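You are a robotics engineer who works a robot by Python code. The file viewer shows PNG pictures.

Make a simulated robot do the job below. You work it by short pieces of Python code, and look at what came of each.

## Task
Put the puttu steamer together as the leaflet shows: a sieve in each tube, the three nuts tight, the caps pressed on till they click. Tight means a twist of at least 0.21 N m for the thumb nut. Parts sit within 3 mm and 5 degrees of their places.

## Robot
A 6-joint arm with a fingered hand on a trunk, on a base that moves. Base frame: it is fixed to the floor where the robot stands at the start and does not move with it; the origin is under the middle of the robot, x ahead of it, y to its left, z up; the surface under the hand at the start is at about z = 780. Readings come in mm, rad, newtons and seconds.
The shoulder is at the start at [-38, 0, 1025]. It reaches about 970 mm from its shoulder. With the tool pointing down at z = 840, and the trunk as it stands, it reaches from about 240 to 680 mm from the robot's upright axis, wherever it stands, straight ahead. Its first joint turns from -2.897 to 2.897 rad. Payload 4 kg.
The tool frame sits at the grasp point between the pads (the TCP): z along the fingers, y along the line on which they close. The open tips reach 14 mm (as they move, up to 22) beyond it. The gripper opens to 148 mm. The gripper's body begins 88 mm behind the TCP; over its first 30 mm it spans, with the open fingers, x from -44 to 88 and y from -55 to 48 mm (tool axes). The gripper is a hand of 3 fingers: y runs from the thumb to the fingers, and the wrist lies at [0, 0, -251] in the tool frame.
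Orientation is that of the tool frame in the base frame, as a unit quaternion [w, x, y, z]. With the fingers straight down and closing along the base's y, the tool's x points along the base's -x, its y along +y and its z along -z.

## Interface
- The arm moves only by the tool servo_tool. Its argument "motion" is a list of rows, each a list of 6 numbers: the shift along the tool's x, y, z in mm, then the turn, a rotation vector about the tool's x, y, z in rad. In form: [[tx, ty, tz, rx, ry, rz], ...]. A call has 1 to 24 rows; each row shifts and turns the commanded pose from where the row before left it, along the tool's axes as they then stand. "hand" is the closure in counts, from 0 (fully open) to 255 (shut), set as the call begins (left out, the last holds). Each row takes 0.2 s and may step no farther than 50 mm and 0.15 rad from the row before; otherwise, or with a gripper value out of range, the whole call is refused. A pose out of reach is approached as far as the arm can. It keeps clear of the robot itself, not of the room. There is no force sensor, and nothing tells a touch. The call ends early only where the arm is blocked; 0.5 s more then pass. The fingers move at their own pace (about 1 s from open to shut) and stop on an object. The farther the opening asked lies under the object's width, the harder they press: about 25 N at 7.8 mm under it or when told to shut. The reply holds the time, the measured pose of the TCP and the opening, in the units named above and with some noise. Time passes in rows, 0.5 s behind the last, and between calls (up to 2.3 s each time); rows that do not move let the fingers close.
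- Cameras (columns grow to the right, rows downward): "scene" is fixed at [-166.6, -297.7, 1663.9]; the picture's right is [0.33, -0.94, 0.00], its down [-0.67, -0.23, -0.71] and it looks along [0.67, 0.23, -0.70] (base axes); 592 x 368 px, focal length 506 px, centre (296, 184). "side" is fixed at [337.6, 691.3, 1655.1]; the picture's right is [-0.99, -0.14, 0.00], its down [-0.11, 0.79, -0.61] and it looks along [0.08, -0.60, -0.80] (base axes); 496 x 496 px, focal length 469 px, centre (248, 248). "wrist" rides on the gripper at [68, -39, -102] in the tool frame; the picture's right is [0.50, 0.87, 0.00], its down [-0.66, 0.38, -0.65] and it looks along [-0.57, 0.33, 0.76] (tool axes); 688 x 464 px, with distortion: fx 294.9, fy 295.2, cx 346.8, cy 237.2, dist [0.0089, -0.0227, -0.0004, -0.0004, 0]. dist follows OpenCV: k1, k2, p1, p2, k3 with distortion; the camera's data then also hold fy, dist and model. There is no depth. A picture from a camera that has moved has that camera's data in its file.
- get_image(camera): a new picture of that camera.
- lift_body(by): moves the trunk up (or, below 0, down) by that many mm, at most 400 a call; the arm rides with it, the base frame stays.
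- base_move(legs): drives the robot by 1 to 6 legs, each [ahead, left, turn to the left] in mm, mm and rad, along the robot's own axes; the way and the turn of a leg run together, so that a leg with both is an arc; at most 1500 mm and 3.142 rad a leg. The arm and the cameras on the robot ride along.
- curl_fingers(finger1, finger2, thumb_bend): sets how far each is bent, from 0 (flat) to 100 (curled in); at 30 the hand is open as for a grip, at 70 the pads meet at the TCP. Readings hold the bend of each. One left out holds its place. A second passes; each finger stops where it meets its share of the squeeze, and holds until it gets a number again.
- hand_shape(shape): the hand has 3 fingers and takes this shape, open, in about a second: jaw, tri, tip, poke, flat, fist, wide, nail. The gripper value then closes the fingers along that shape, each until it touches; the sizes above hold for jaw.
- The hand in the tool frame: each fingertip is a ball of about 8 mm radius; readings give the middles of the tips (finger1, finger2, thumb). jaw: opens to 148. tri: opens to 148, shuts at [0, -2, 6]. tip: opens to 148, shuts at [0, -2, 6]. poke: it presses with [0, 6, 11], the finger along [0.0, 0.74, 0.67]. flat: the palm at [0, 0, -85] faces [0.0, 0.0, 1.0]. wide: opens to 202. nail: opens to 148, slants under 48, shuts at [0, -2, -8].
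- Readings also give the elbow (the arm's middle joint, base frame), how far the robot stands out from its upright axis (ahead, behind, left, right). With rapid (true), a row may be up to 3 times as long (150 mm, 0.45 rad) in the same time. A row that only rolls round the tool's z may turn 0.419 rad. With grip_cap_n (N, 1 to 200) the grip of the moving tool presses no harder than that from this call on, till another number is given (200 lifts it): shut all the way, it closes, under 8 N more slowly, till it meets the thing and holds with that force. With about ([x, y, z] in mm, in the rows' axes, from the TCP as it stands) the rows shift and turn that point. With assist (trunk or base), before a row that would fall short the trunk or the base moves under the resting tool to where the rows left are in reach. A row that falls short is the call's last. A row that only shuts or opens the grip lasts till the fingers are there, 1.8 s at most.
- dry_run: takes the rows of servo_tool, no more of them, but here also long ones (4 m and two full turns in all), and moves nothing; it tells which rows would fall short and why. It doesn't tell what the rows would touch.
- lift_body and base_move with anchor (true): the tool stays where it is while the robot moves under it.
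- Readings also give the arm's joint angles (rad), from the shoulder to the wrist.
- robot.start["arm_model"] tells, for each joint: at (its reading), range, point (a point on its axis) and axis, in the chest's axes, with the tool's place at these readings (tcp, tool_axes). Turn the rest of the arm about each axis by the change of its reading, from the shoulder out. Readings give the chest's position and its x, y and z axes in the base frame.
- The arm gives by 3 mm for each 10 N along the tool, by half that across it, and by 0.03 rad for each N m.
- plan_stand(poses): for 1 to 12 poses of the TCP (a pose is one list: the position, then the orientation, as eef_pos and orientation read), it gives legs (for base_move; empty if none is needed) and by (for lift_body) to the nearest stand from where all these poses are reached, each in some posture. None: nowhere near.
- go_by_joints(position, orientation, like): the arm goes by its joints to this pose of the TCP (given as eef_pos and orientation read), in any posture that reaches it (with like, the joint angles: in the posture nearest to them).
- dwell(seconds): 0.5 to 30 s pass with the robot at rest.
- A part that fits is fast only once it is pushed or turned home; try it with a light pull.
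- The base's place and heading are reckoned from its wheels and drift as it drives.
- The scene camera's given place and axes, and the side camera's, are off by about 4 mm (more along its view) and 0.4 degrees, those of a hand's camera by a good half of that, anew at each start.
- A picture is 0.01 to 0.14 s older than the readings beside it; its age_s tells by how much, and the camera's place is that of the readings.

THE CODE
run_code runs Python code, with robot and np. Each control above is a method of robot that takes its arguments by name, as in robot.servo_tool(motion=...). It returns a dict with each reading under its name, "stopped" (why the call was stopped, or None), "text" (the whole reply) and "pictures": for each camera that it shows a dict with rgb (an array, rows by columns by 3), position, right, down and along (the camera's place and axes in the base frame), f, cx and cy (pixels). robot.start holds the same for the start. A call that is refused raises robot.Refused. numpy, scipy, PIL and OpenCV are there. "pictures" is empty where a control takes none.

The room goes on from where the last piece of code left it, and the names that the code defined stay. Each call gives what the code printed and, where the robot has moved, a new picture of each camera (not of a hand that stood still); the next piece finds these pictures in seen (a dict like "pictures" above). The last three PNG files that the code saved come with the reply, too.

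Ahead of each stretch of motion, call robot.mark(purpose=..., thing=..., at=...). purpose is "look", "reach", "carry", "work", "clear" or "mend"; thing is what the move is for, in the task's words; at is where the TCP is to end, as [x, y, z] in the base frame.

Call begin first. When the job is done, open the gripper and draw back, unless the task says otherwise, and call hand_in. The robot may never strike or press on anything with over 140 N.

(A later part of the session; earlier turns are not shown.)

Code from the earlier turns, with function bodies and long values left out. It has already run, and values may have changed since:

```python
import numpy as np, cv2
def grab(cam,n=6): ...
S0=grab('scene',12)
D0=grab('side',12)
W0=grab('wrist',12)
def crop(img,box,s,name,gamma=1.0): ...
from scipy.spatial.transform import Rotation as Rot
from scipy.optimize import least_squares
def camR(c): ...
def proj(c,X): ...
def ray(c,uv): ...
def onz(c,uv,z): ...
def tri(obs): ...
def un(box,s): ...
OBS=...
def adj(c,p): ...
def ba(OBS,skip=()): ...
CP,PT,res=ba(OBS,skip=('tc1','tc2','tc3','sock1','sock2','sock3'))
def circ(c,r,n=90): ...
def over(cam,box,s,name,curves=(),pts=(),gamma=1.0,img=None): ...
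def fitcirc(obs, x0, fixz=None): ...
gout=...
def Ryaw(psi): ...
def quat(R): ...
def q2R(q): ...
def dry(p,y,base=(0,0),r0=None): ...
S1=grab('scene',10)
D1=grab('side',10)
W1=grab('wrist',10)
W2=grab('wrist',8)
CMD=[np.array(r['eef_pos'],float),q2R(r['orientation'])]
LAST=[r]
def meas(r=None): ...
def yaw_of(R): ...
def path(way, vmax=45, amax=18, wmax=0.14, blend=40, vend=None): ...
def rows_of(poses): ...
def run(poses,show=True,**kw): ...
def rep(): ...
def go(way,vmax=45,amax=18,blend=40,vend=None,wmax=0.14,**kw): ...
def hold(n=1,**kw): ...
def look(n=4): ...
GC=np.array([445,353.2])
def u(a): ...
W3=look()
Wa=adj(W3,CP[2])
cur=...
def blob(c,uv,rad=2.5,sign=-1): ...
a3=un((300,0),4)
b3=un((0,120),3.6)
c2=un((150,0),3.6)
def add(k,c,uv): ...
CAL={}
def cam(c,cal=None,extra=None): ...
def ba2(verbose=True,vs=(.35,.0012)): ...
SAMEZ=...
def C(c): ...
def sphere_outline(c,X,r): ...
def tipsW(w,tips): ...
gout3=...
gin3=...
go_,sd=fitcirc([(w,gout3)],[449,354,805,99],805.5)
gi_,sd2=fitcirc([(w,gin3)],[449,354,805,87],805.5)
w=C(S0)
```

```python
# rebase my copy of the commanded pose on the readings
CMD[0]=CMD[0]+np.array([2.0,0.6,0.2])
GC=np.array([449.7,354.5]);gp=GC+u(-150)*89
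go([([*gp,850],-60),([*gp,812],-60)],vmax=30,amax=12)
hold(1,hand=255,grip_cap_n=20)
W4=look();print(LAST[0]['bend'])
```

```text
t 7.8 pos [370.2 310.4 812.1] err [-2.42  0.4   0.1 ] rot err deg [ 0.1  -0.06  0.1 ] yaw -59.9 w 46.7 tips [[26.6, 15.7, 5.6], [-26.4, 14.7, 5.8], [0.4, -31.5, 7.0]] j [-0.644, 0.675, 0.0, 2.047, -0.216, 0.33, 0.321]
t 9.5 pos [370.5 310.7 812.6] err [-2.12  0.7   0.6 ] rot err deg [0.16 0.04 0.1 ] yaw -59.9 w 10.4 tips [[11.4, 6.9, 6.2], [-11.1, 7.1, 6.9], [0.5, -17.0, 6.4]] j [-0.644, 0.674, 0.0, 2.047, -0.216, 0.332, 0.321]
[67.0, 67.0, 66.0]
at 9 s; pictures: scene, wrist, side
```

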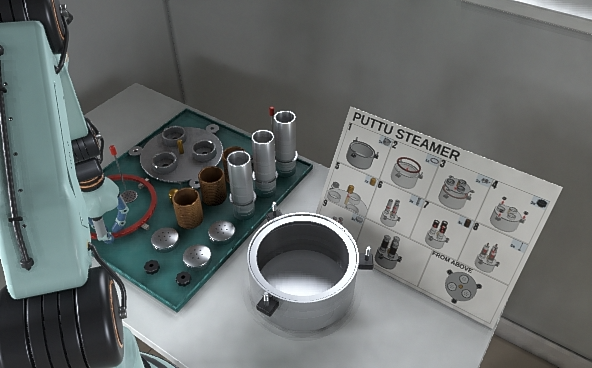

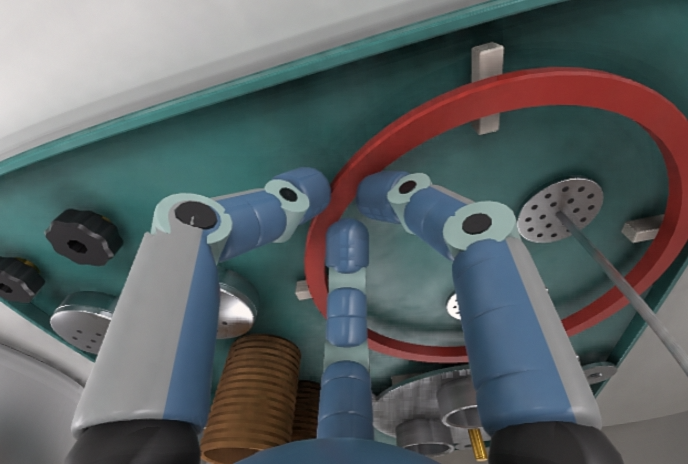

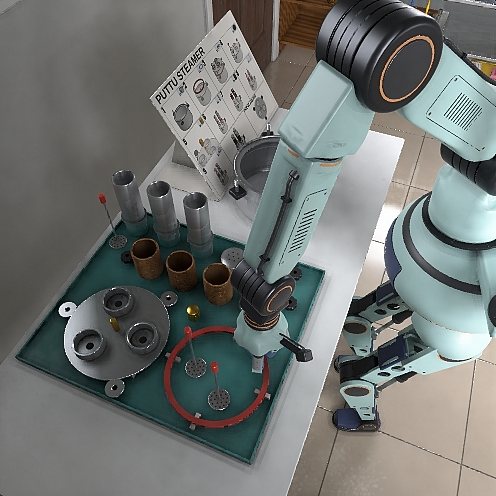

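```python
from scipy import ndimage as ndi
def rays(c,uv):
    uv=np.atleast_2d(np.array(uv,float));return np.array([ray(c,p) for p in uv])
def contour_pts(score,valid=None,step=3):
    # zero crossings of score along rows and columns
    pts=[]
    for ax in (0,1):
        a=score[:-1] if ax==0 else score[:,:-1];b=score[1:] if ax==0 else score[:,1:]
        m=(a*b<0)
        if valid is not None:m&=(valid[:-1] if ax==0 else valid[:,:-1])
        y,x=np.nonzero(m);t=a[m]/(a[m]-b[m])
        pts.append(np.c_[x+(t if ax==1 else 0),y+(t if ax==0 else 0)])
    return np.vstack(pts)[::step]
def axisR(tx,ty): return Rot.from_rotvec([tx,ty,0]).as_matrix()
def raymin(o,d,ctr,Rm,boxes,rnd=0.7):
    o2=(o-ctr)@Rm;d2_=d@Rm
    zlo=min(b[2] for b in boxes)-6;zhi=max(b[3] for b in boxes)+6
    t0=(zlo-o2[2])/d2_[:,2];t1=(zhi-o2[2])/d2_[:,2]
    n=int(min(400,max(60,(zhi-zlo)*3)))
    T=t0[:,None]+(t1-t0)[:,None]*np.linspace(0,1,n)
    X=o2+T[...,None]*d2_[:,None,:];r=np.hypot(X[...,0],X[...,1]);z=X[...,2];best=None
    for r0,r1,z0,z1 in boxes:
        qa=np.abs(r-(r0+r1)/2)-(r1-r0)/2+rnd;qb=np.abs(z-(z0+z1)/2)-(z1-z0)/2+rnd
        s=np.hypot(np.maximum(qa,0),np.maximum(qb,0))+np.minimum(np.maximum(qa,qb),0)-rnd
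        best=s if best is None else np.minimum(best,s)
    return best.min(1)
def redpts(c,box=None):
    im=c['rgb'].astype(float);sc=(im[...,0]-im[...,1])/(im.sum(2)+30)-0.07
    blue=(im[...,2]-im[...,0]>25)&(im[...,2]>im[...,1]+8)
    v=~ndi.binary_dilation(blue,iterations=3)
    if box is not None:
        m=np.zeros_like(v);m[box[1]:box[3],box[0]:box[2]]=1;v&=m
    return contour_pts(sc,v)
def fitgasket(views,x0,dims=None,gate=4):
    dat=[];x0=np.array(x0,float)
    for c in views:
        uv=redpts(c);d=rays(c,uv);dm=dims or (89,99,6)
        s=raymin(c['position'],d,x0[:3],axisR(*x0[3:5]),[(dm[0],dm[1],-dm[2],0)])
        k=np.abs(s)<gate;dat.append((c,d[k],uv[k]))
    def f(v):
        dm=dims or v[5:8]
        return np.concatenate([raymin(c['position'],d,v[:3],axisR(*v[3:5]),[(dm[0],dm[1],-dm[2],0)])*300/np.linalg.norm(c['position']-v[:3])*c['f']/300 for c,d,uv in dat])
    r=least_squares(f,x0 if dims else np.r_[x0,89,99,6],loss='cauchy',f_scale=.4,diff_step=None,x_scale=([1,1,1,.01,.01]+([] if dims else [1,1,1])))
    print('gasket',r.x[:3],np.degrees(r.x[3:5]),r.x[5:],'n',len(r.fun),'med',np.median(np.abs(r.fun)));return r.x
g=fitgasket([C(W0),C(W1),C(W2),C(W3),C(D1),C(S1)],[449.7,354.5,809,0,0])
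GD=tuple(g[5:8])
g4=fitgasket([C(W4)],g[:5],GD,gate=10);g4=fitgasket([C(W4)],g4[:5],GD)
def tcirc(x,r,dz=0): return x[:3]+circ([0,0,dz],r)@axisR(*x[3:5]).T
over(C(W4),(250,30,688,400),3,'a.png',[tcirc(g4,GD[1]),tcirc(g4,GD[0]),tcirc(g4,GD[0],-GD[2])],gamma=.8);
```

```text
gasket [449.42 354.83 810.11] [-0.22  0.12] [88.23 99.17  9.41] n 1761 med 0.22432287655130367
gasket [448.08 355.46 809.85] [-0.17 -0.15] [] n 657 med 0.26176189758244933
gasket [448.08 355.46 809.85] [-0.17 -0.15] [] n 631 med 0.24716448413778352
at 9 s; pictures: a.png
```

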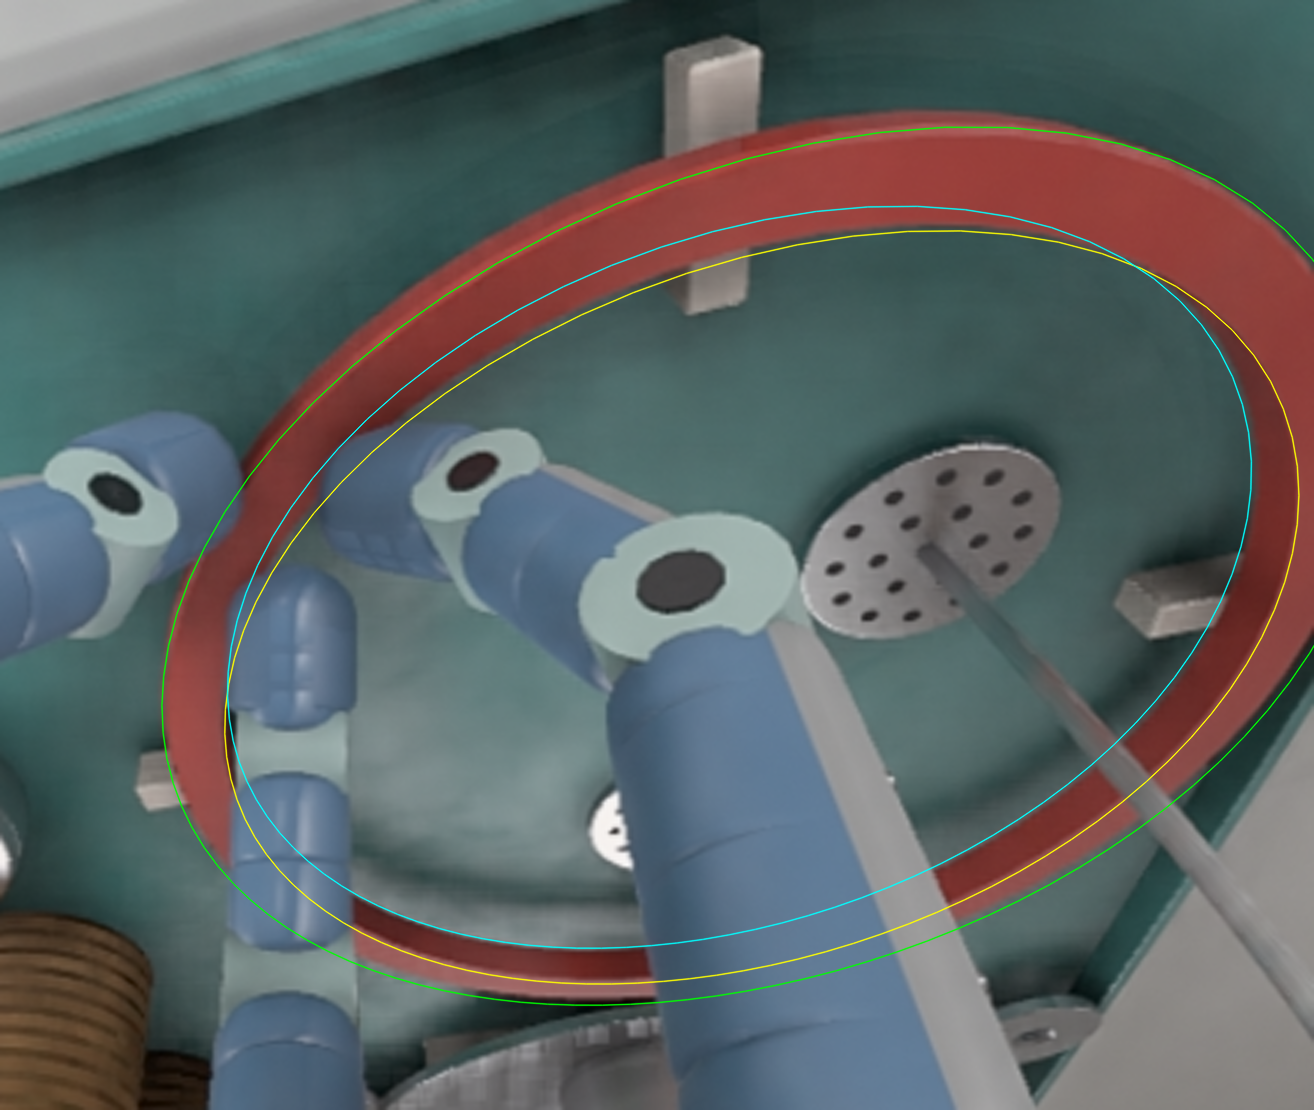

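```python
PC=np.array([387,-127.2]);pp=PC+u(-150)*89.5
robot.mark(purpose='carry',thing='gasket',at=[float(pp[0]),float(pp[1]),915])
go([([*CMD[0][:2],1010],-60),([*pp,1010],-60),([*pp,965],-60)],vmax=42,amax=12,blend=35)
W5=look()
p,R=meas();g5=fitgasket([C(W5)],np.r_[p+R@(W4['pose'][1].T@(g4[:3]-W4['pose'][0])),0,0],GD,gate=10)
print(R.T@(g5[:3]-p),W4['pose'][1].T@(g4[:3]-W4['pose'][0]))
pc=list(PC)
over(C(W5),(0,0,688,464),2.1,'a.png',[circ(pc+[899],86),circ(pc+[899],100.5),circ(pc+[902],103)],[PT['stud%d'%i] for i in (1,2,3)],gamma=.8);
```

```text
t 14.1 pos [ 306.6 -174.5  966.5] err [-2.89 -2.55  1.5 ] rot err deg [0.16 0.04 0.1 ] yaw -59.9 w 0.0 tips [[4.7, 2.7, 5.4], [-4.9, 3.0, 6.5], [0.5, -6.1, 5.7]] j [0.691, 0.178, 0.0, 2.299, 0.141, 0.581, -1.33]
gasket [ 298.42 -202.7  1049.21] [-86.14  94.17] [] n 24 med 3.0358382257466088e-12
[-20.07 -21.16 -82.78] [-0.19 89.56  2.82]
at 14 s; pictures: scene, wrist, side, a.png
```

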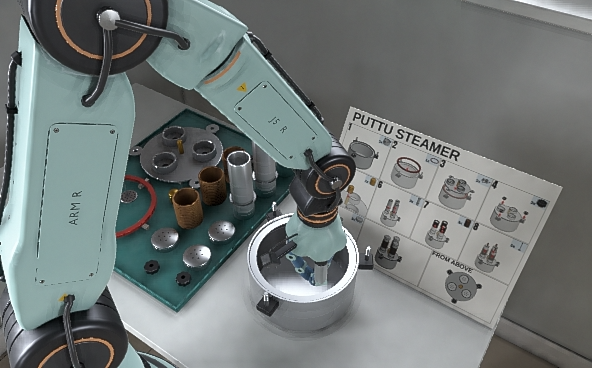

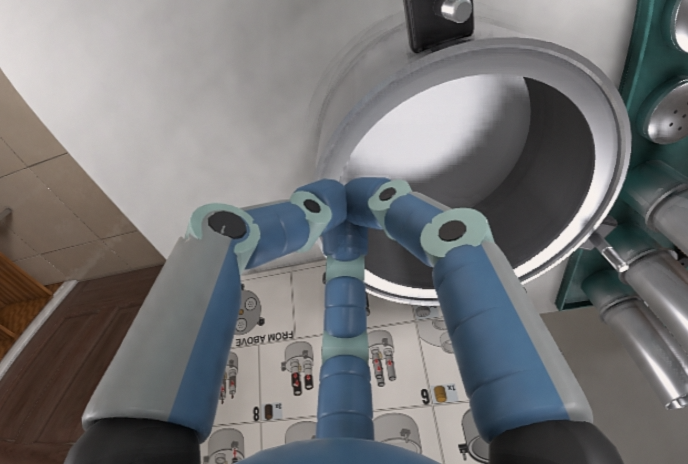

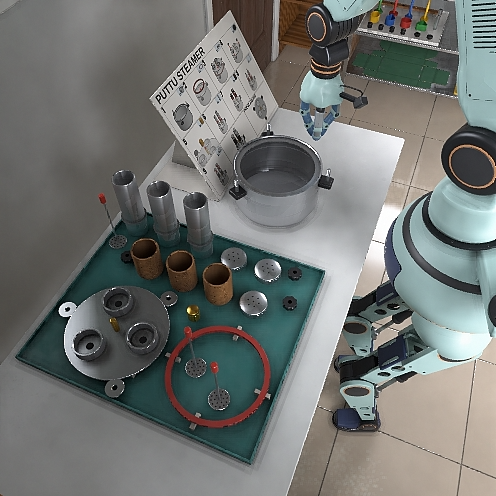

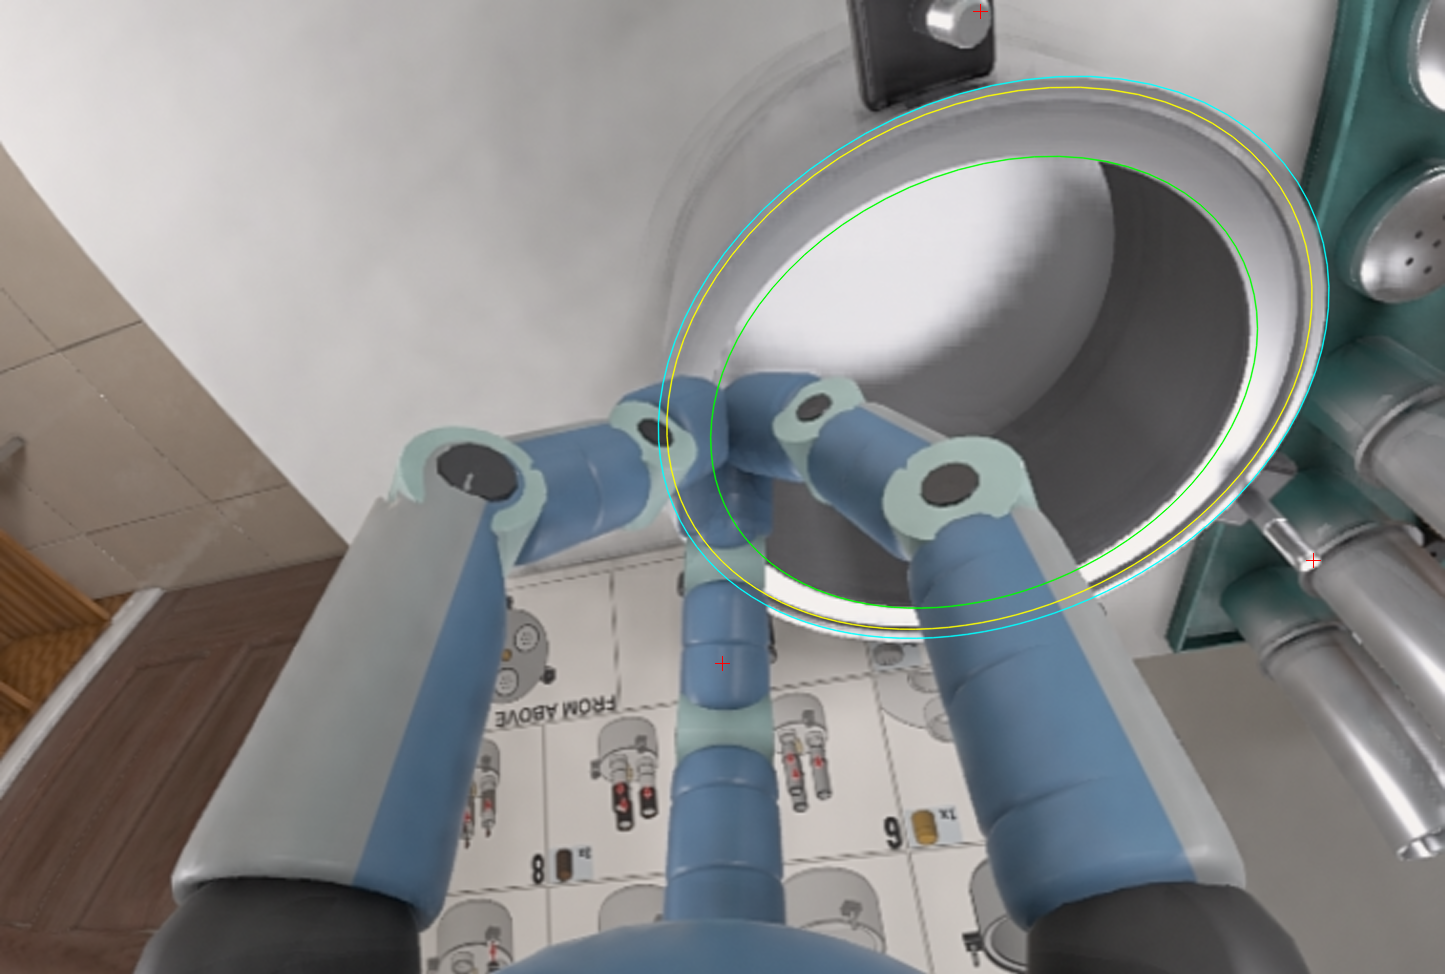

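```python
D2=grab('side',6);D2['name']='side'
fitgasket([C(D1)],g[:5],GD);fitgasket([C(D2)],g[:5],GD)
W3['tips']=[[26.6, 15.7, 5.6], [-26.4, 14.7, 5.8], [0.4, -31.5, 7.0]];W4['tips']=[[11.4, 6.9, 6.2], [-11.1, 7.1, 6.9], [0.5, -17.0, 6.4]];W5['tips']=LAST[0]['fingertips'];W0['tips']=robot.start['fingertips']
def tipcur(w):
    c=C(w);return [sphere_outline(c,X,8) for X in tipsW(w,w['tips'])]
over(C(W4),(250,150,440,300),7,'a.png',tipcur(W4),gamma=.8)
over(C(W5),(260,160,430,290),7,'b.png',tipcur(W5),gamma=.8)
c=C(D2);over(c,(295,85,345,145),16,'c.png',[sphere_outline(c,X,8) for X in tipsW(W5,W5['tips'])],gamma=.8);
```

```text
gasket [449.4  355.39 811.47] [0.27 0.25] [] n 259 med 0.11293015882258776
gasket [447.69 354.66 811.49] [0.32 0.25] [] n 255 med 0.10596246027475403
at 14 s; pictures: a.png, b.png, c.png
```

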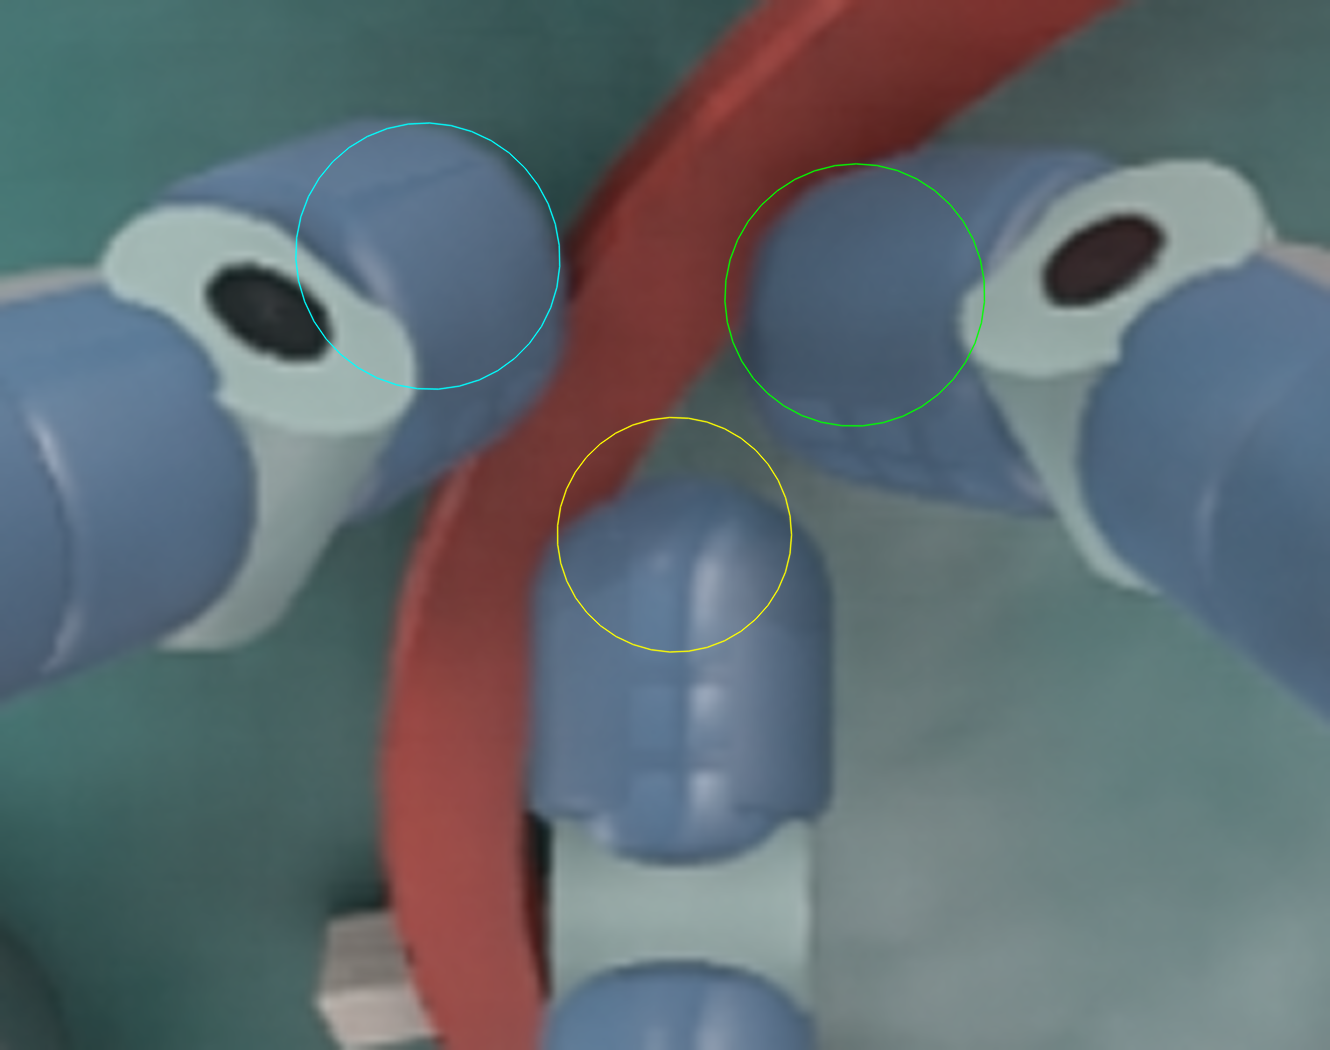

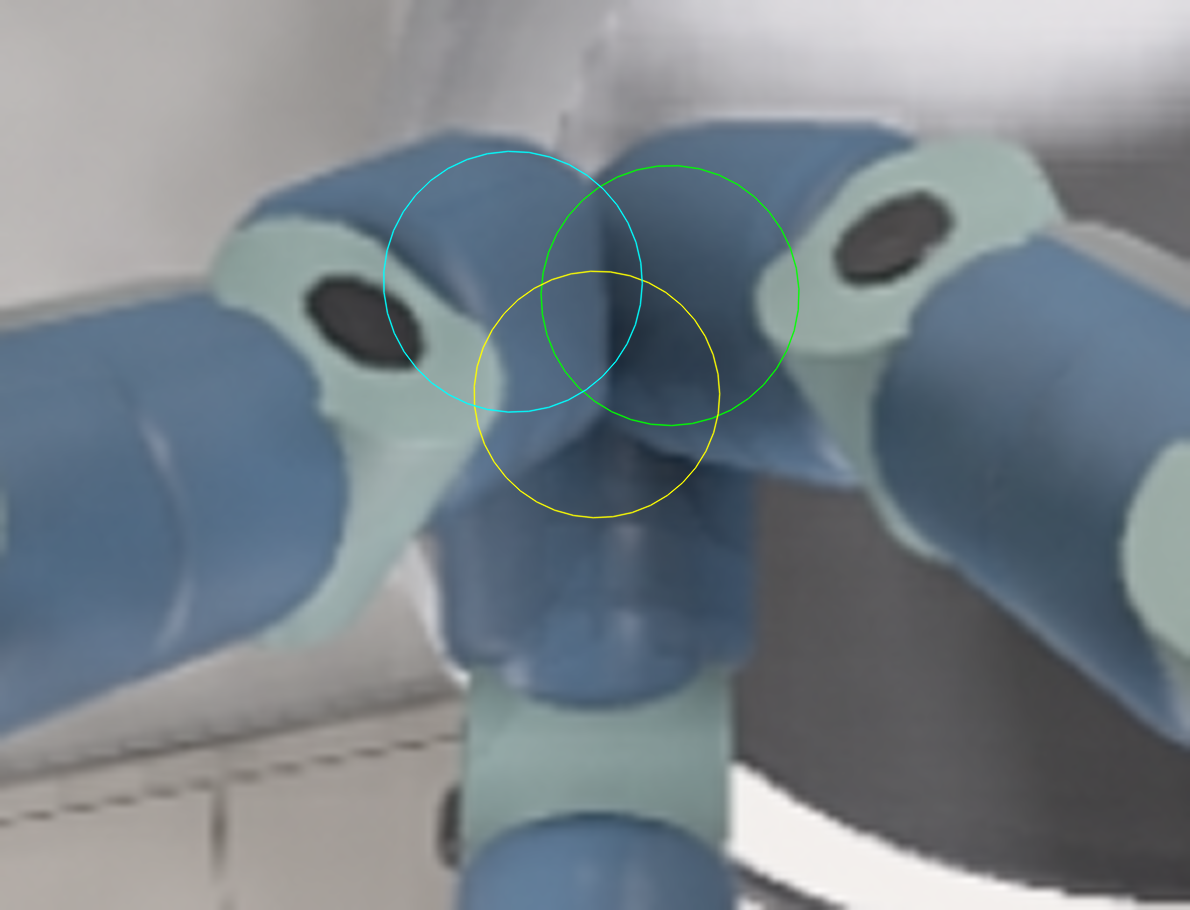

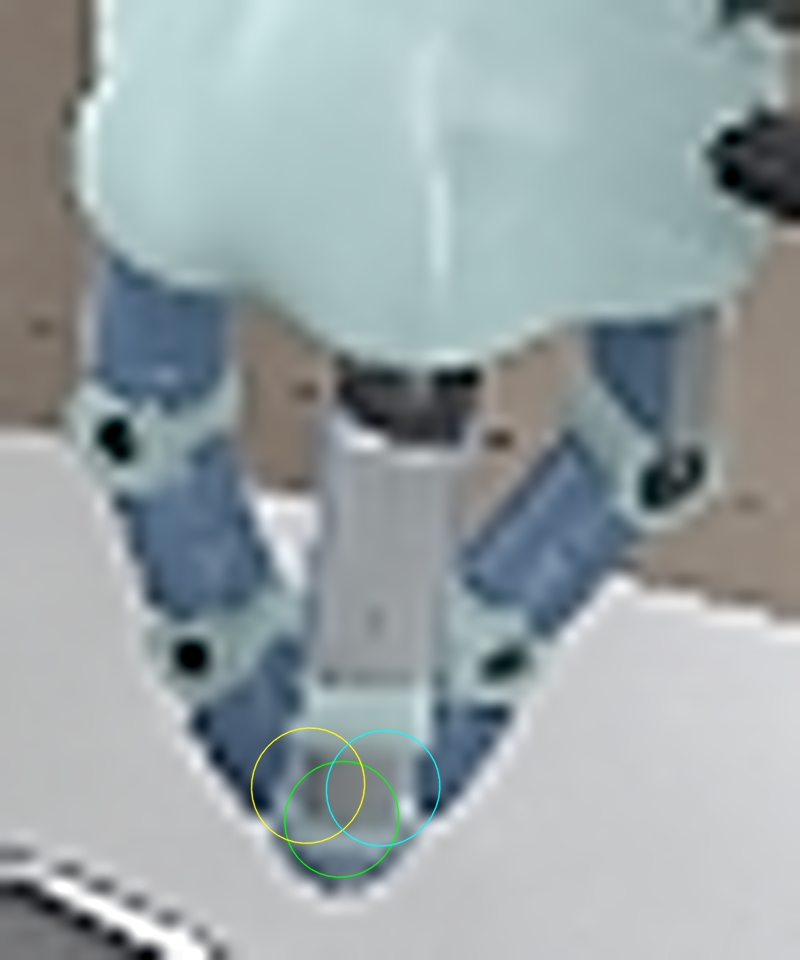

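```python
over(C(W5),(380,0,688,200),4.5,'a.png',[],[PT[k] for k in PT],gamma=.8)
over(C(W5),(500,170,688,430),5,'b.png',[],[PT[k] for k in PT],gamma=.8)
over(C(W4),(0,180,300,400),4.5,'c.png',[],[PT[k] for k in PT],gamma=.7);
```

```text
at 14 s; pictures: a.png, b.png, c.png
```

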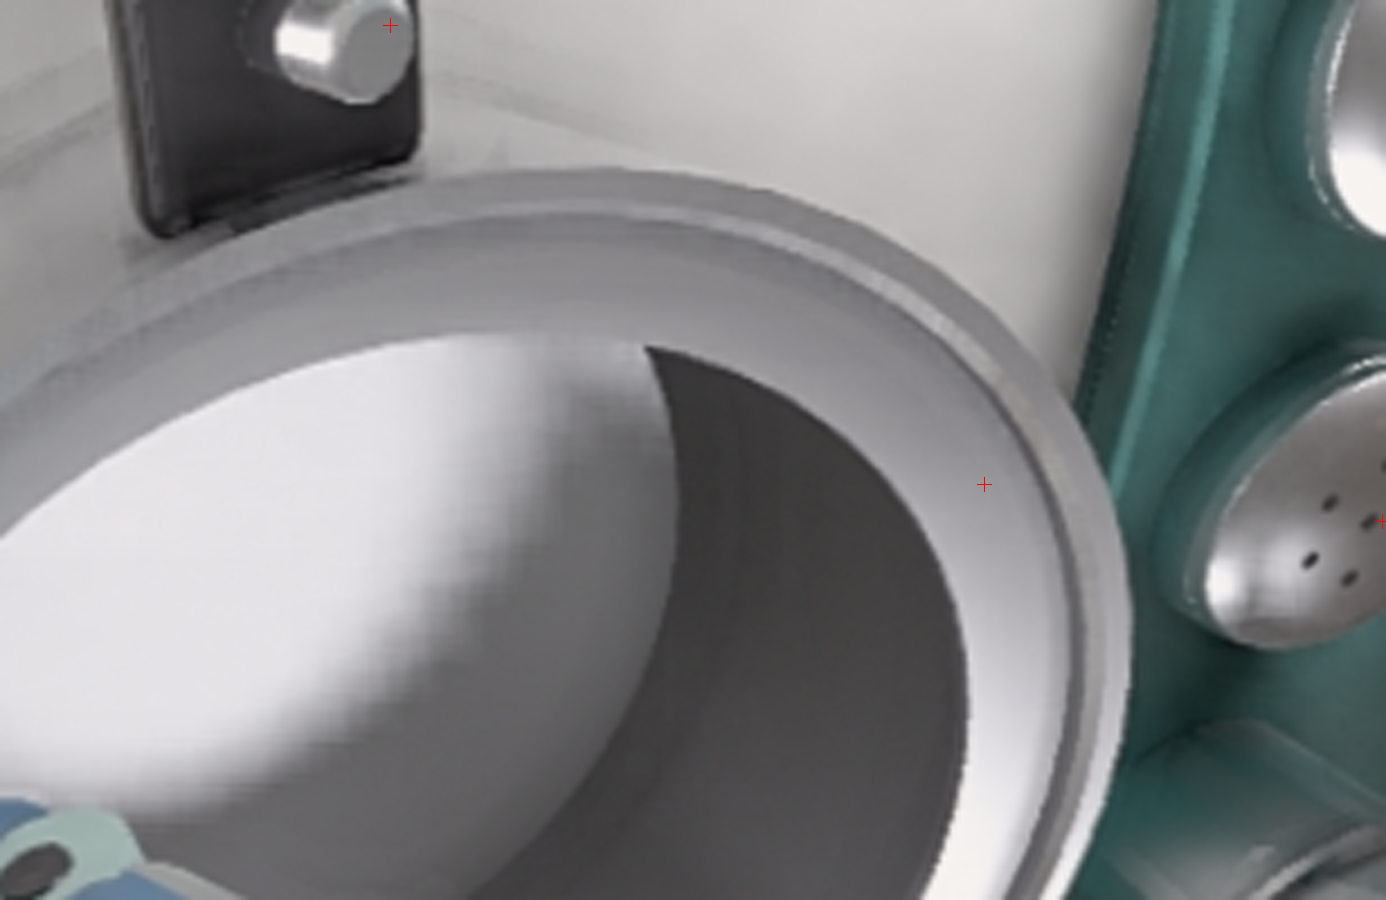

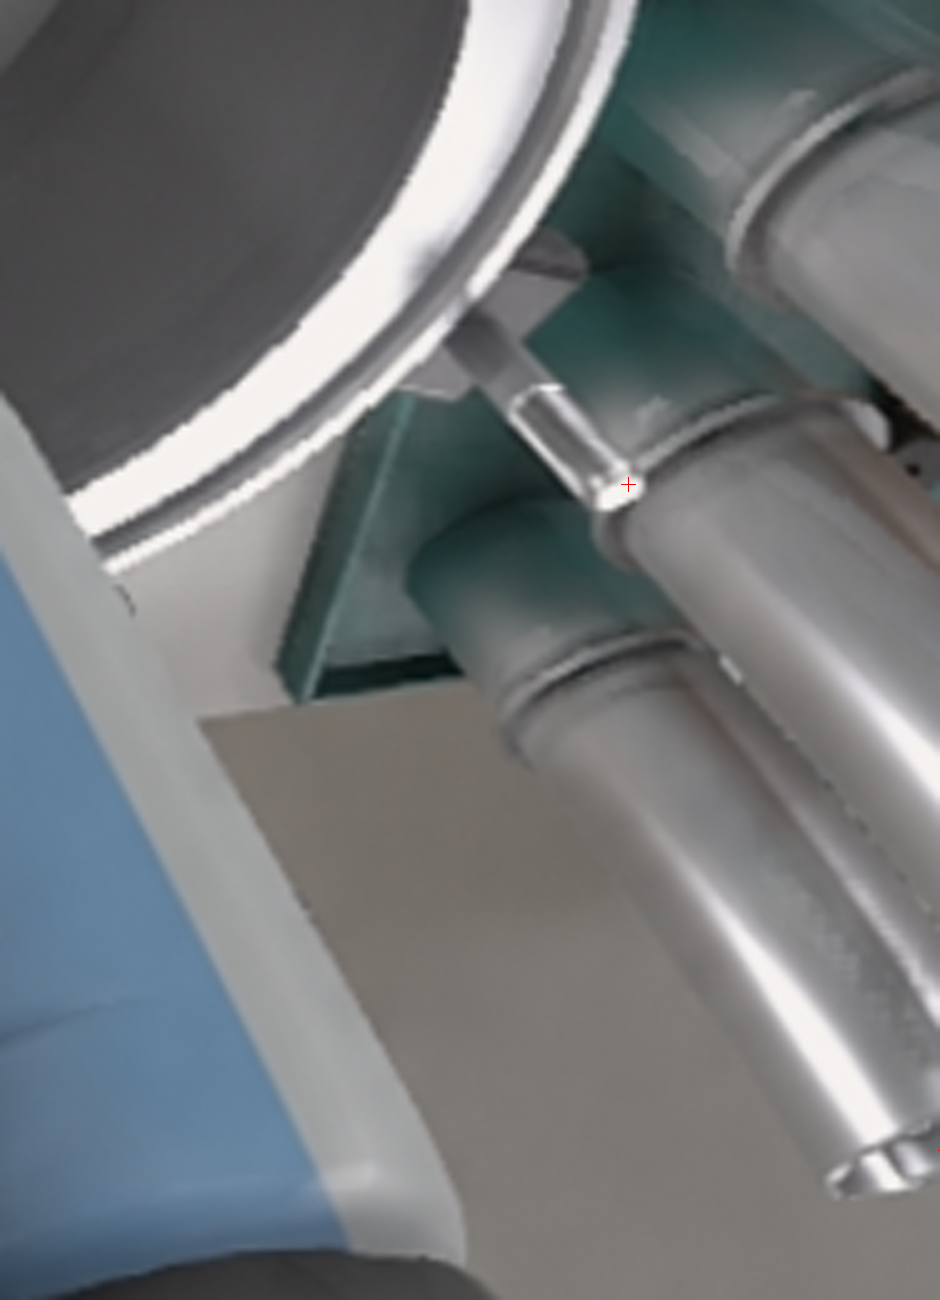

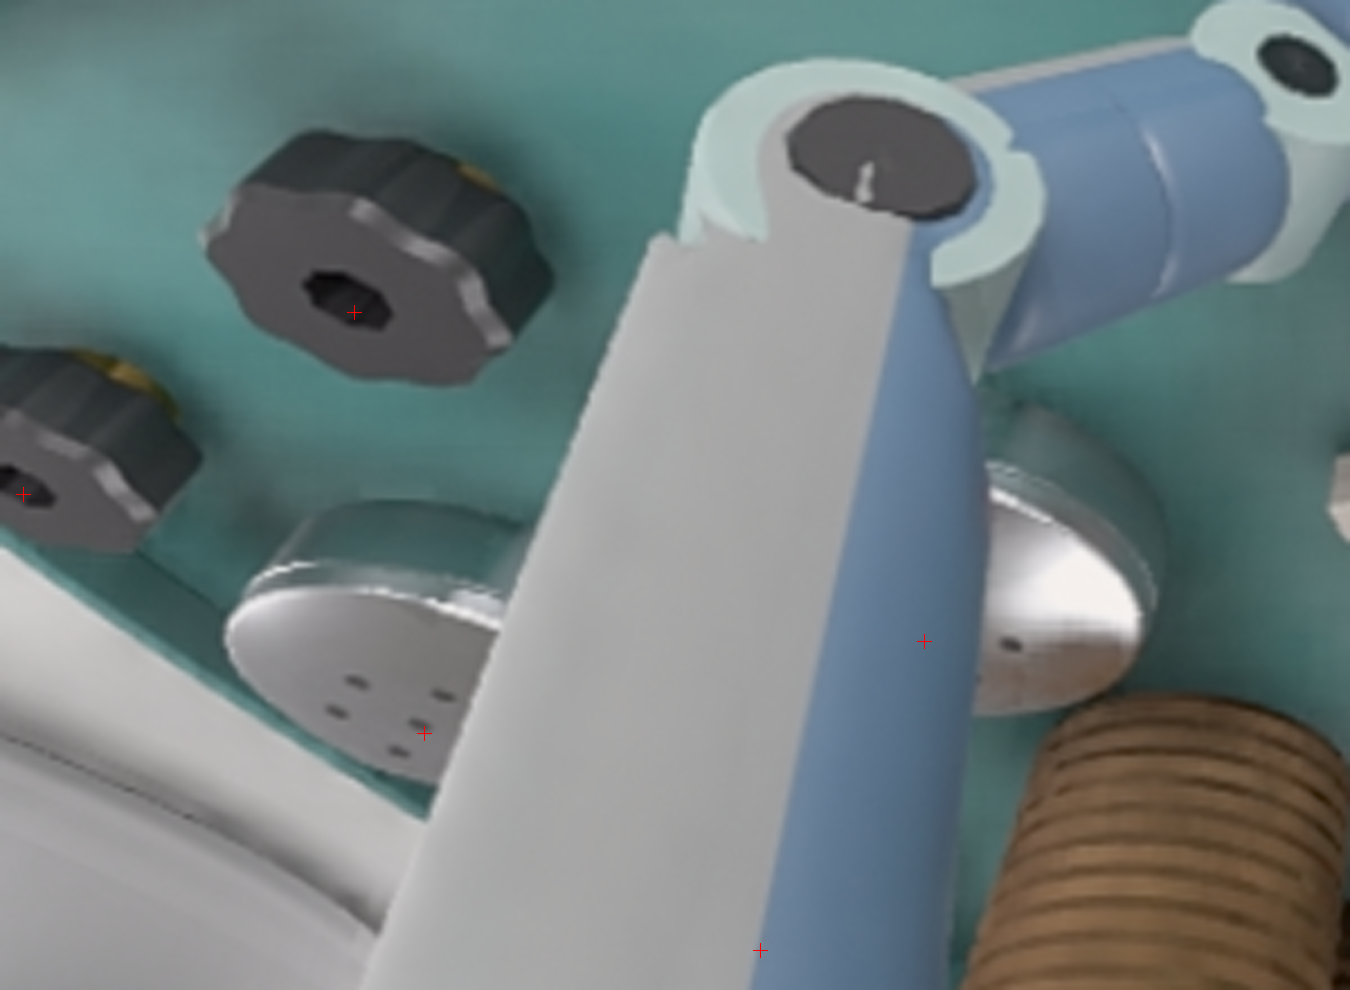

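```python
a5=un((380,0),4.5);b5=un((500,170),5);c4=un((0,180),4.5);a4=un((250,30),3)
add('stud2',W5,a5(367,48));add('cap2',W5,blob(W5,a5(1368,522),2.5));add('stud1',W5,b5(619,491))
add('nutB',W4,c4(348,300));add('nutA',W4,c4(20,486));add('cap1',W4,blob(W4,c4(420,724),3));add('disc2',W4,a4(929,551))
ba2(vs=(.5,.0015))
for w in (W3,W4,W5):
    p,R=w['pose'];print(R.T@(w['position']-p),np.degrees(Rot.from_matrix((camR(w)@R)@(camR(W0)@W0['pose'][1]).T).as_rotvec()))
```

```text
scene [ 6.55  2.26 -1.67] [0.03 0.19 0.32]
side [-3.75  2.33  0.14] [ 0.18 -0.   -0.04]
wrist [-0.52  0.94  1.02] [-0.08  0.08 -0.14]
wrist sd [0.88 1.33 1.76] [0.09 0.09 0.08]
base [-0.16 -0.21] 0.0018247370438953876 rms px 0.20068261448531502
view [-0.    0.09 -0.12] [-0.05  0.04  0.03]
view [-0.27 -0.36 -0.09] [ 0.04 -0.04 -0.09]
view [-0.15  0.27  0.66] [-0.03 -0.04 -0.08]
view [ 0.1   0.4  -0.21] [-0.02  0.02  0.01]
view [ 0.29 -0.29 -0.11] [0.03 0.04 0.09]
nutA [320.81 105.07 807.45] [0.94 0.89 2.05] maxres 0.27
nutB [325.25 181.18 807.53] [0.91 0.87 2.05] maxres 0.43
cap1 [380.66 104.65 810.26] [0.93 0.87 2.08] maxres 0.27
cap2 [459.88  83.78 810.21] [0.95 0.87 2.09] maxres 0.30
cap3 [400.61 192.26 810.27] [0.91 0.87 2.08] maxres 0.17
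tube1 [536.93  62.91 959.05] [1.02 0.87 2.09] maxres 0.19
tube2 [619.42  41.22 959.05] [1.12 0.94 2.1 ] maxres 0.29
tube3 [700.66  19.44 959.06] [1.24 1.01 2.1 ] maxres 0.15
sl1 [477.7  171.73 865.11] [0.93 0.88 2.1 ] maxres 0.25
sl2 [558.7  149.67 865.16] [1.03 0.94 2.11] maxres 0.22
sl3 [640.15 128.89 865.16] [1.12 1.   2.11] maxres 0.20
lug1 [578.36 206.23 803.77] [1.13 0.99 2.31] maxres 1.02
lug2 [781.43 260.23 803.77] [1.4  1.19 2.31] maxres 0.40
lug3 [631.74 407.8  803.77] [1.2  1.14 2.31] maxres 0.11
stud1 [470.09 -39.89 925.8 ] [1.06 0.87 2.08] maxres 0.80
stud2 [ 269.61 -101.03  925.71] [1.   0.89 2.09] maxres 0.48
stud3 [ 421.82 -243.08  925.77] [1.39 1.14 2.09] maxres 0.39
knob1 [492.47 343.03 948.41] [1.03 1.   2.11] maxres 0.53
knob2 [437.02 398.71 948.4 ] [1.03 1.06 2.11] maxres 0.03
knob3 [736.96  66.27 948.39] [1.31 1.07 2.11] maxres 0.11
disc1 [491.92 344.15 794.18] [1.05 0.94 2.19] maxres 0.51
disc2 [436.26 398.78 794.19] [1.02 0.93 2.19] maxres 0.30
weight [519.82 233.7  817.33] [1.06 0.97 2.27] maxres 0.23
vent [663.61 291.26 842.87] [1.25 1.11 2.34] maxres 0.12
[  67.29  -38.52 -102.25] [ 0.   -0.15  0.1 ]
[  67.78  -38.01 -103.24] [ 0.01 -0.17  0.19]
[  67.44  -37.63 -101.84] [-0.19 -0.13  0.21]
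at 14 s; pictures: none, as the robot has not moved
```

```python
print(LAST[0]['pictures'].keys(), seen.keys() if 'seen' in globals() else None)
for k in range(3):
    q=robot.get_image(camera='wrist')['pictures']['wrist'];print(q['position'],q['right'],q['age_s'])
print(W5['position'],seen['wrist']['position'],seen['wrist']['right'])
if 'wrist' in LAST[0]['pictures']:print(LAST[0]['pictures']['wrist']['position'])
rr=robot.dry_run(motion=[[0,0,0,0,0,0]]);print(rr.keys(),rr['text'])
def edges_on(c,X,w=4,pol=0,gray=None,thr=4):
    # nearest strong edge along the normal of a projected curve
    g=c['rgb'].mean(2).astype(np.float32) if gray is None else gray.astype(np.float32)
    p=proj(c,X);t=np.gradient(p,axis=0);t/=np.linalg.norm(t,axis=1)[:,None]+1e-9;n=np.c_[t[:,1],-t[:,0]]
    s=np.arange(-w,w+.01,.1);q=p[:,None]+s[None,:,None]*n[:,None]
    pr=0
    for o in (-.7,0,.7):
        qq=q+o*t[:,None];pr=pr+cv2.remap(g,qq[...,0].astype(np.float32),qq[...,1].astype(np.float32),cv2.INTER_CUBIC)/3
    d=ndi.gaussian_filter1d(pr,4,axis=1,order=1,mode='nearest')*10
    d=np.abs(d) if pol==0 else d*pol
    i=d.argmax(1);ok=(i>2)&(i<len(s)-3)&(d.max(1)>thr)&(p[:,0]>w+1)&(p[:,1]>w+1)&(p[:,0]<g.shape[1]-w-2)&(p[:,1]<g.shape[0]-w-2)
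    return q[np.arange(len(p)),i],ok
def fingermask(c,it=5):
    im=c['rgb'].astype(float);blue=(im[...,2]-im[...,0]>22)&(im[...,2]>im[...,1]+8)
    return ndi.binary_dilation(blue,iterations=it)
def ringfit(cams,x0,w=3,pol=0,fix={},arcs=None,gray=None,it=3,verbose=True,n=120,thr=4):
    x=np.array(x0,float);free=[i for i in range(4) if i not in fix]
    for i,v in fix.items():x[i]=v
    for k in range(it):
        dat=[]
        for j,c in enumerate(cams):
            uv,ok=edges_on(c,circ(x[:3],x[3],n),w if k==0 else max(1.5,w/2),pol,None if gray is None else gray(c),thr)
            if arcs and arcs[j] is not None:
                a=np.linspace(0,360,n);m=np.zeros(n,bool)
                for lo,hi in arcs[j]:m|=((a-lo)%360)<=(hi-lo)
                ok&=m
            if c['name']=='wrist':
                fm=fingermask(c,3);iu=np.clip(np.round(uv).astype(int),0,[687,463]);ok&=~fm[iu[:,1],iu[:,0]]
            if ok.sum():dat.append((c,uv[ok],rays(c,uv[ok])))
        def f(v):
            y=x.copy();y[free]=v;out=[]
            for c,uv,d in dat:
                X=c['position']+d*((y[2]-c['position'][2])/d[:,2])[:,None];e=X[:,:2]-y[:2];rr=np.linalg.norm(e,axis=1)
                Y=np.c_[y[:2]+e/rr[:,None]*y[3],np.full(len(X),y[2])];T=np.c_[-e[:,1],e[:,0],0*rr]/rr[:,None]
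                a=proj(c,Y);t=proj(c,Y+T*.5)-a;t/=np.linalg.norm(t,axis=1)[:,None]
                out.append((uv[:,0]-a[:,0])*t[:,1]-(uv[:,1]-a[:,1])*t[:,0])
            return np.concatenate(out)
        r=least_squares(f,x[free],loss='cauchy',f_scale=.35);x[free]=r.x
    if verbose:print('ring',x,'n',[len(d[1]) for d in dat],'med %.2f'%np.median(np.abs(r.fun)))
    return x
x=ringfit([C(W5),C(W0),C(W1),C(S1),C(D1)],[385.5,-128,898,85.5],w=3)
for c in (W5,W0,W1,S1,D1):ringfit([C(c)],x,w=2,fix={3:x[3]})
y=ringfit([C(W5),C(W0),C(W1),C(S1)],[385.5,-128,903,103.5],w=2)
over(C(W5),(300,0,688,330),3.6,'a.png',[circ(x[:3],x[3]),circ(y[:3],y[3]),circ(x[:3],101)],gamma=.8);
```

```text
dict_keys([]) dict_keys(['scene', 'wrist', 'side'])
[ 240.3 -135.3 1068.5] [0.5  0.87 0.  ] 0.025
[ 240.3 -135.3 1068.5] [0.5  0.87 0.  ] 0.025
[ 240.3 -135.3 1068.5] [0.5  0.87 0.  ] 0.025
[ 240.3 -135.3 1068.5] [ 240.3 -135.3 1068.5] [0.5  0.87 0.  ]
dict_keys(['stopped', 'text', 'every row is in reach', 'fingertips at the last pose, as now bent (base frame)', 'pictures']) every row is in reach
fingertips at the last pose, as now bent (base frame): [[307.0, -167.0, 960.0], [312.0, -176.0, 959.0], [302.0, -176.0, 960.0]]
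ring [ 387.09 -128.36  896.61   87.63] n [82, 47, 62, 120, 118] med 0.30
ring [ 387.47 -127.86  895.65   87.63] n [84] med 0.19
ring [ 387.62 -128.49  896.12   87.63] n [47] med 0.09
ring [ 387.29 -128.39  897.16   87.63] n [62] med 0.10
ring [ 389.64 -126.82  891.19   87.63] n [120] med 0.10
ring [ 387.36 -127.6   899.05   87.63] n [117] med 0.11
ring [ 384.16 -128.05  904.9   102.23] n [74, 50, 54, 106] med 0.60
at 14 s; pictures: scene, wrist, side, a.png
```

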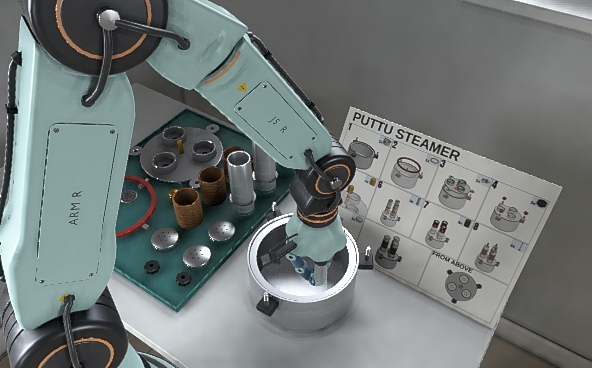

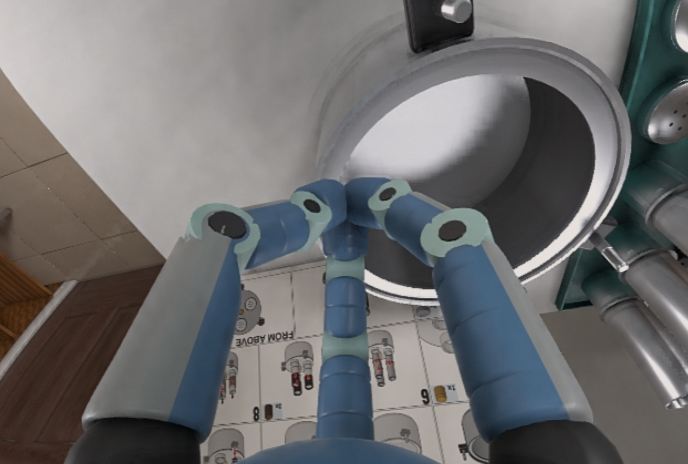

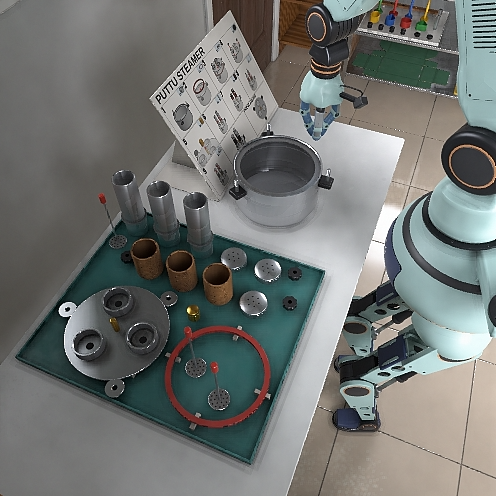

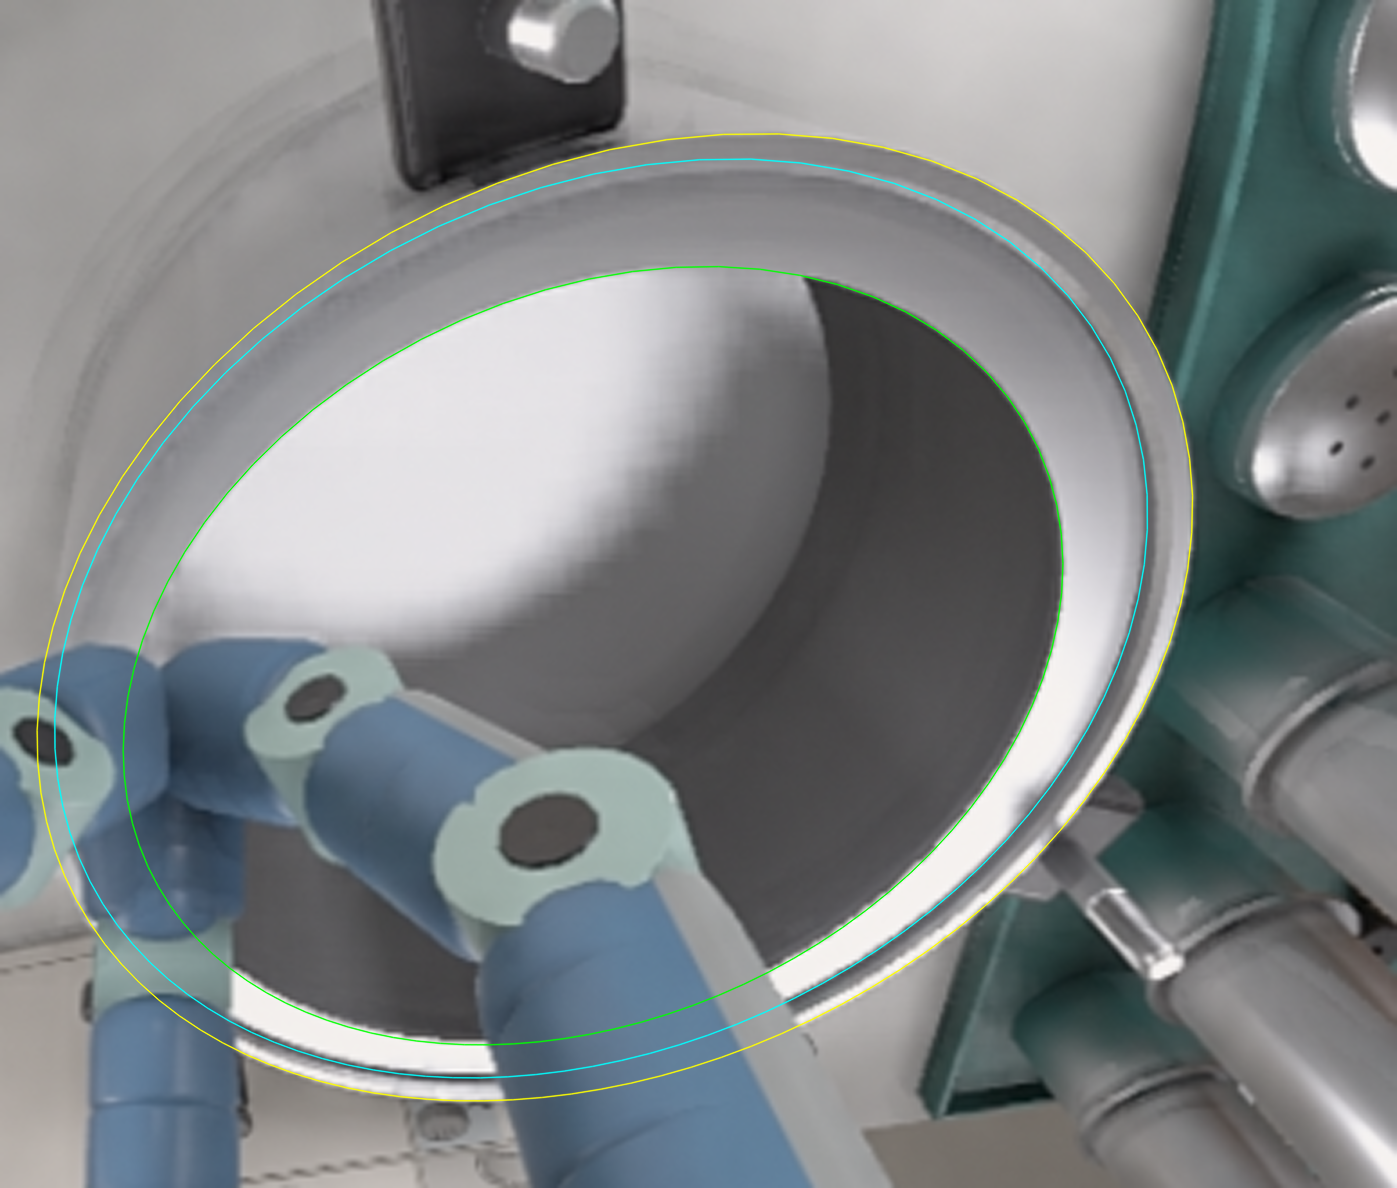

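```python
PC=np.array([387.3,-128.2]);ZF=896.3
g=fitgasket([C(W0),C(W1),C(W2),C(W3)],g[:5],GD)
GC=g[:2]+[-1.7,-.7];gp=GC+u(-150)*89.5
robot.mark(purpose='mend',thing='gasket (grip anew, deeper)',at=[float(gp[0]),float(gp[1]),808])
go([([320,-100,985],-60),([*gp,960],-60),([*gp,845],-60)],hand=185,blend=60)
W6=look();W6['tips']=LAST[0]['fingertips']
g6=fitgasket([C(W6)],np.r_[GC,g[2],0,0],GD)
p,R=meas();print(R.T@(W6['position']-p))
```

```text
gasket [448.03 355.26 809.65] [-0.1   0.12] [] n 1314 med 0.1967091718751799
t 17.7 pos [365.9 309.4 844.8] err [-2.93 -0.41 -0.2 ] rot err deg [0.06 0.1  0.1 ] yaw -59.9 w 40.5 tips [[23.8, 14.1, 5.4], [-23.1, 14.4, 6.8], [0.0, -27.7, 5.2]] j [-0.654, 0.59, 0.0, 2.079, -0.188, 0.386, 0.304]
gasket [446.28 356.33 810.02] [-0.31  0.09] [] n 619 med 0.23978666537961993
[  68.87  -37.85 -103.64]
at 18 s; pictures: scene, wrist, side
```

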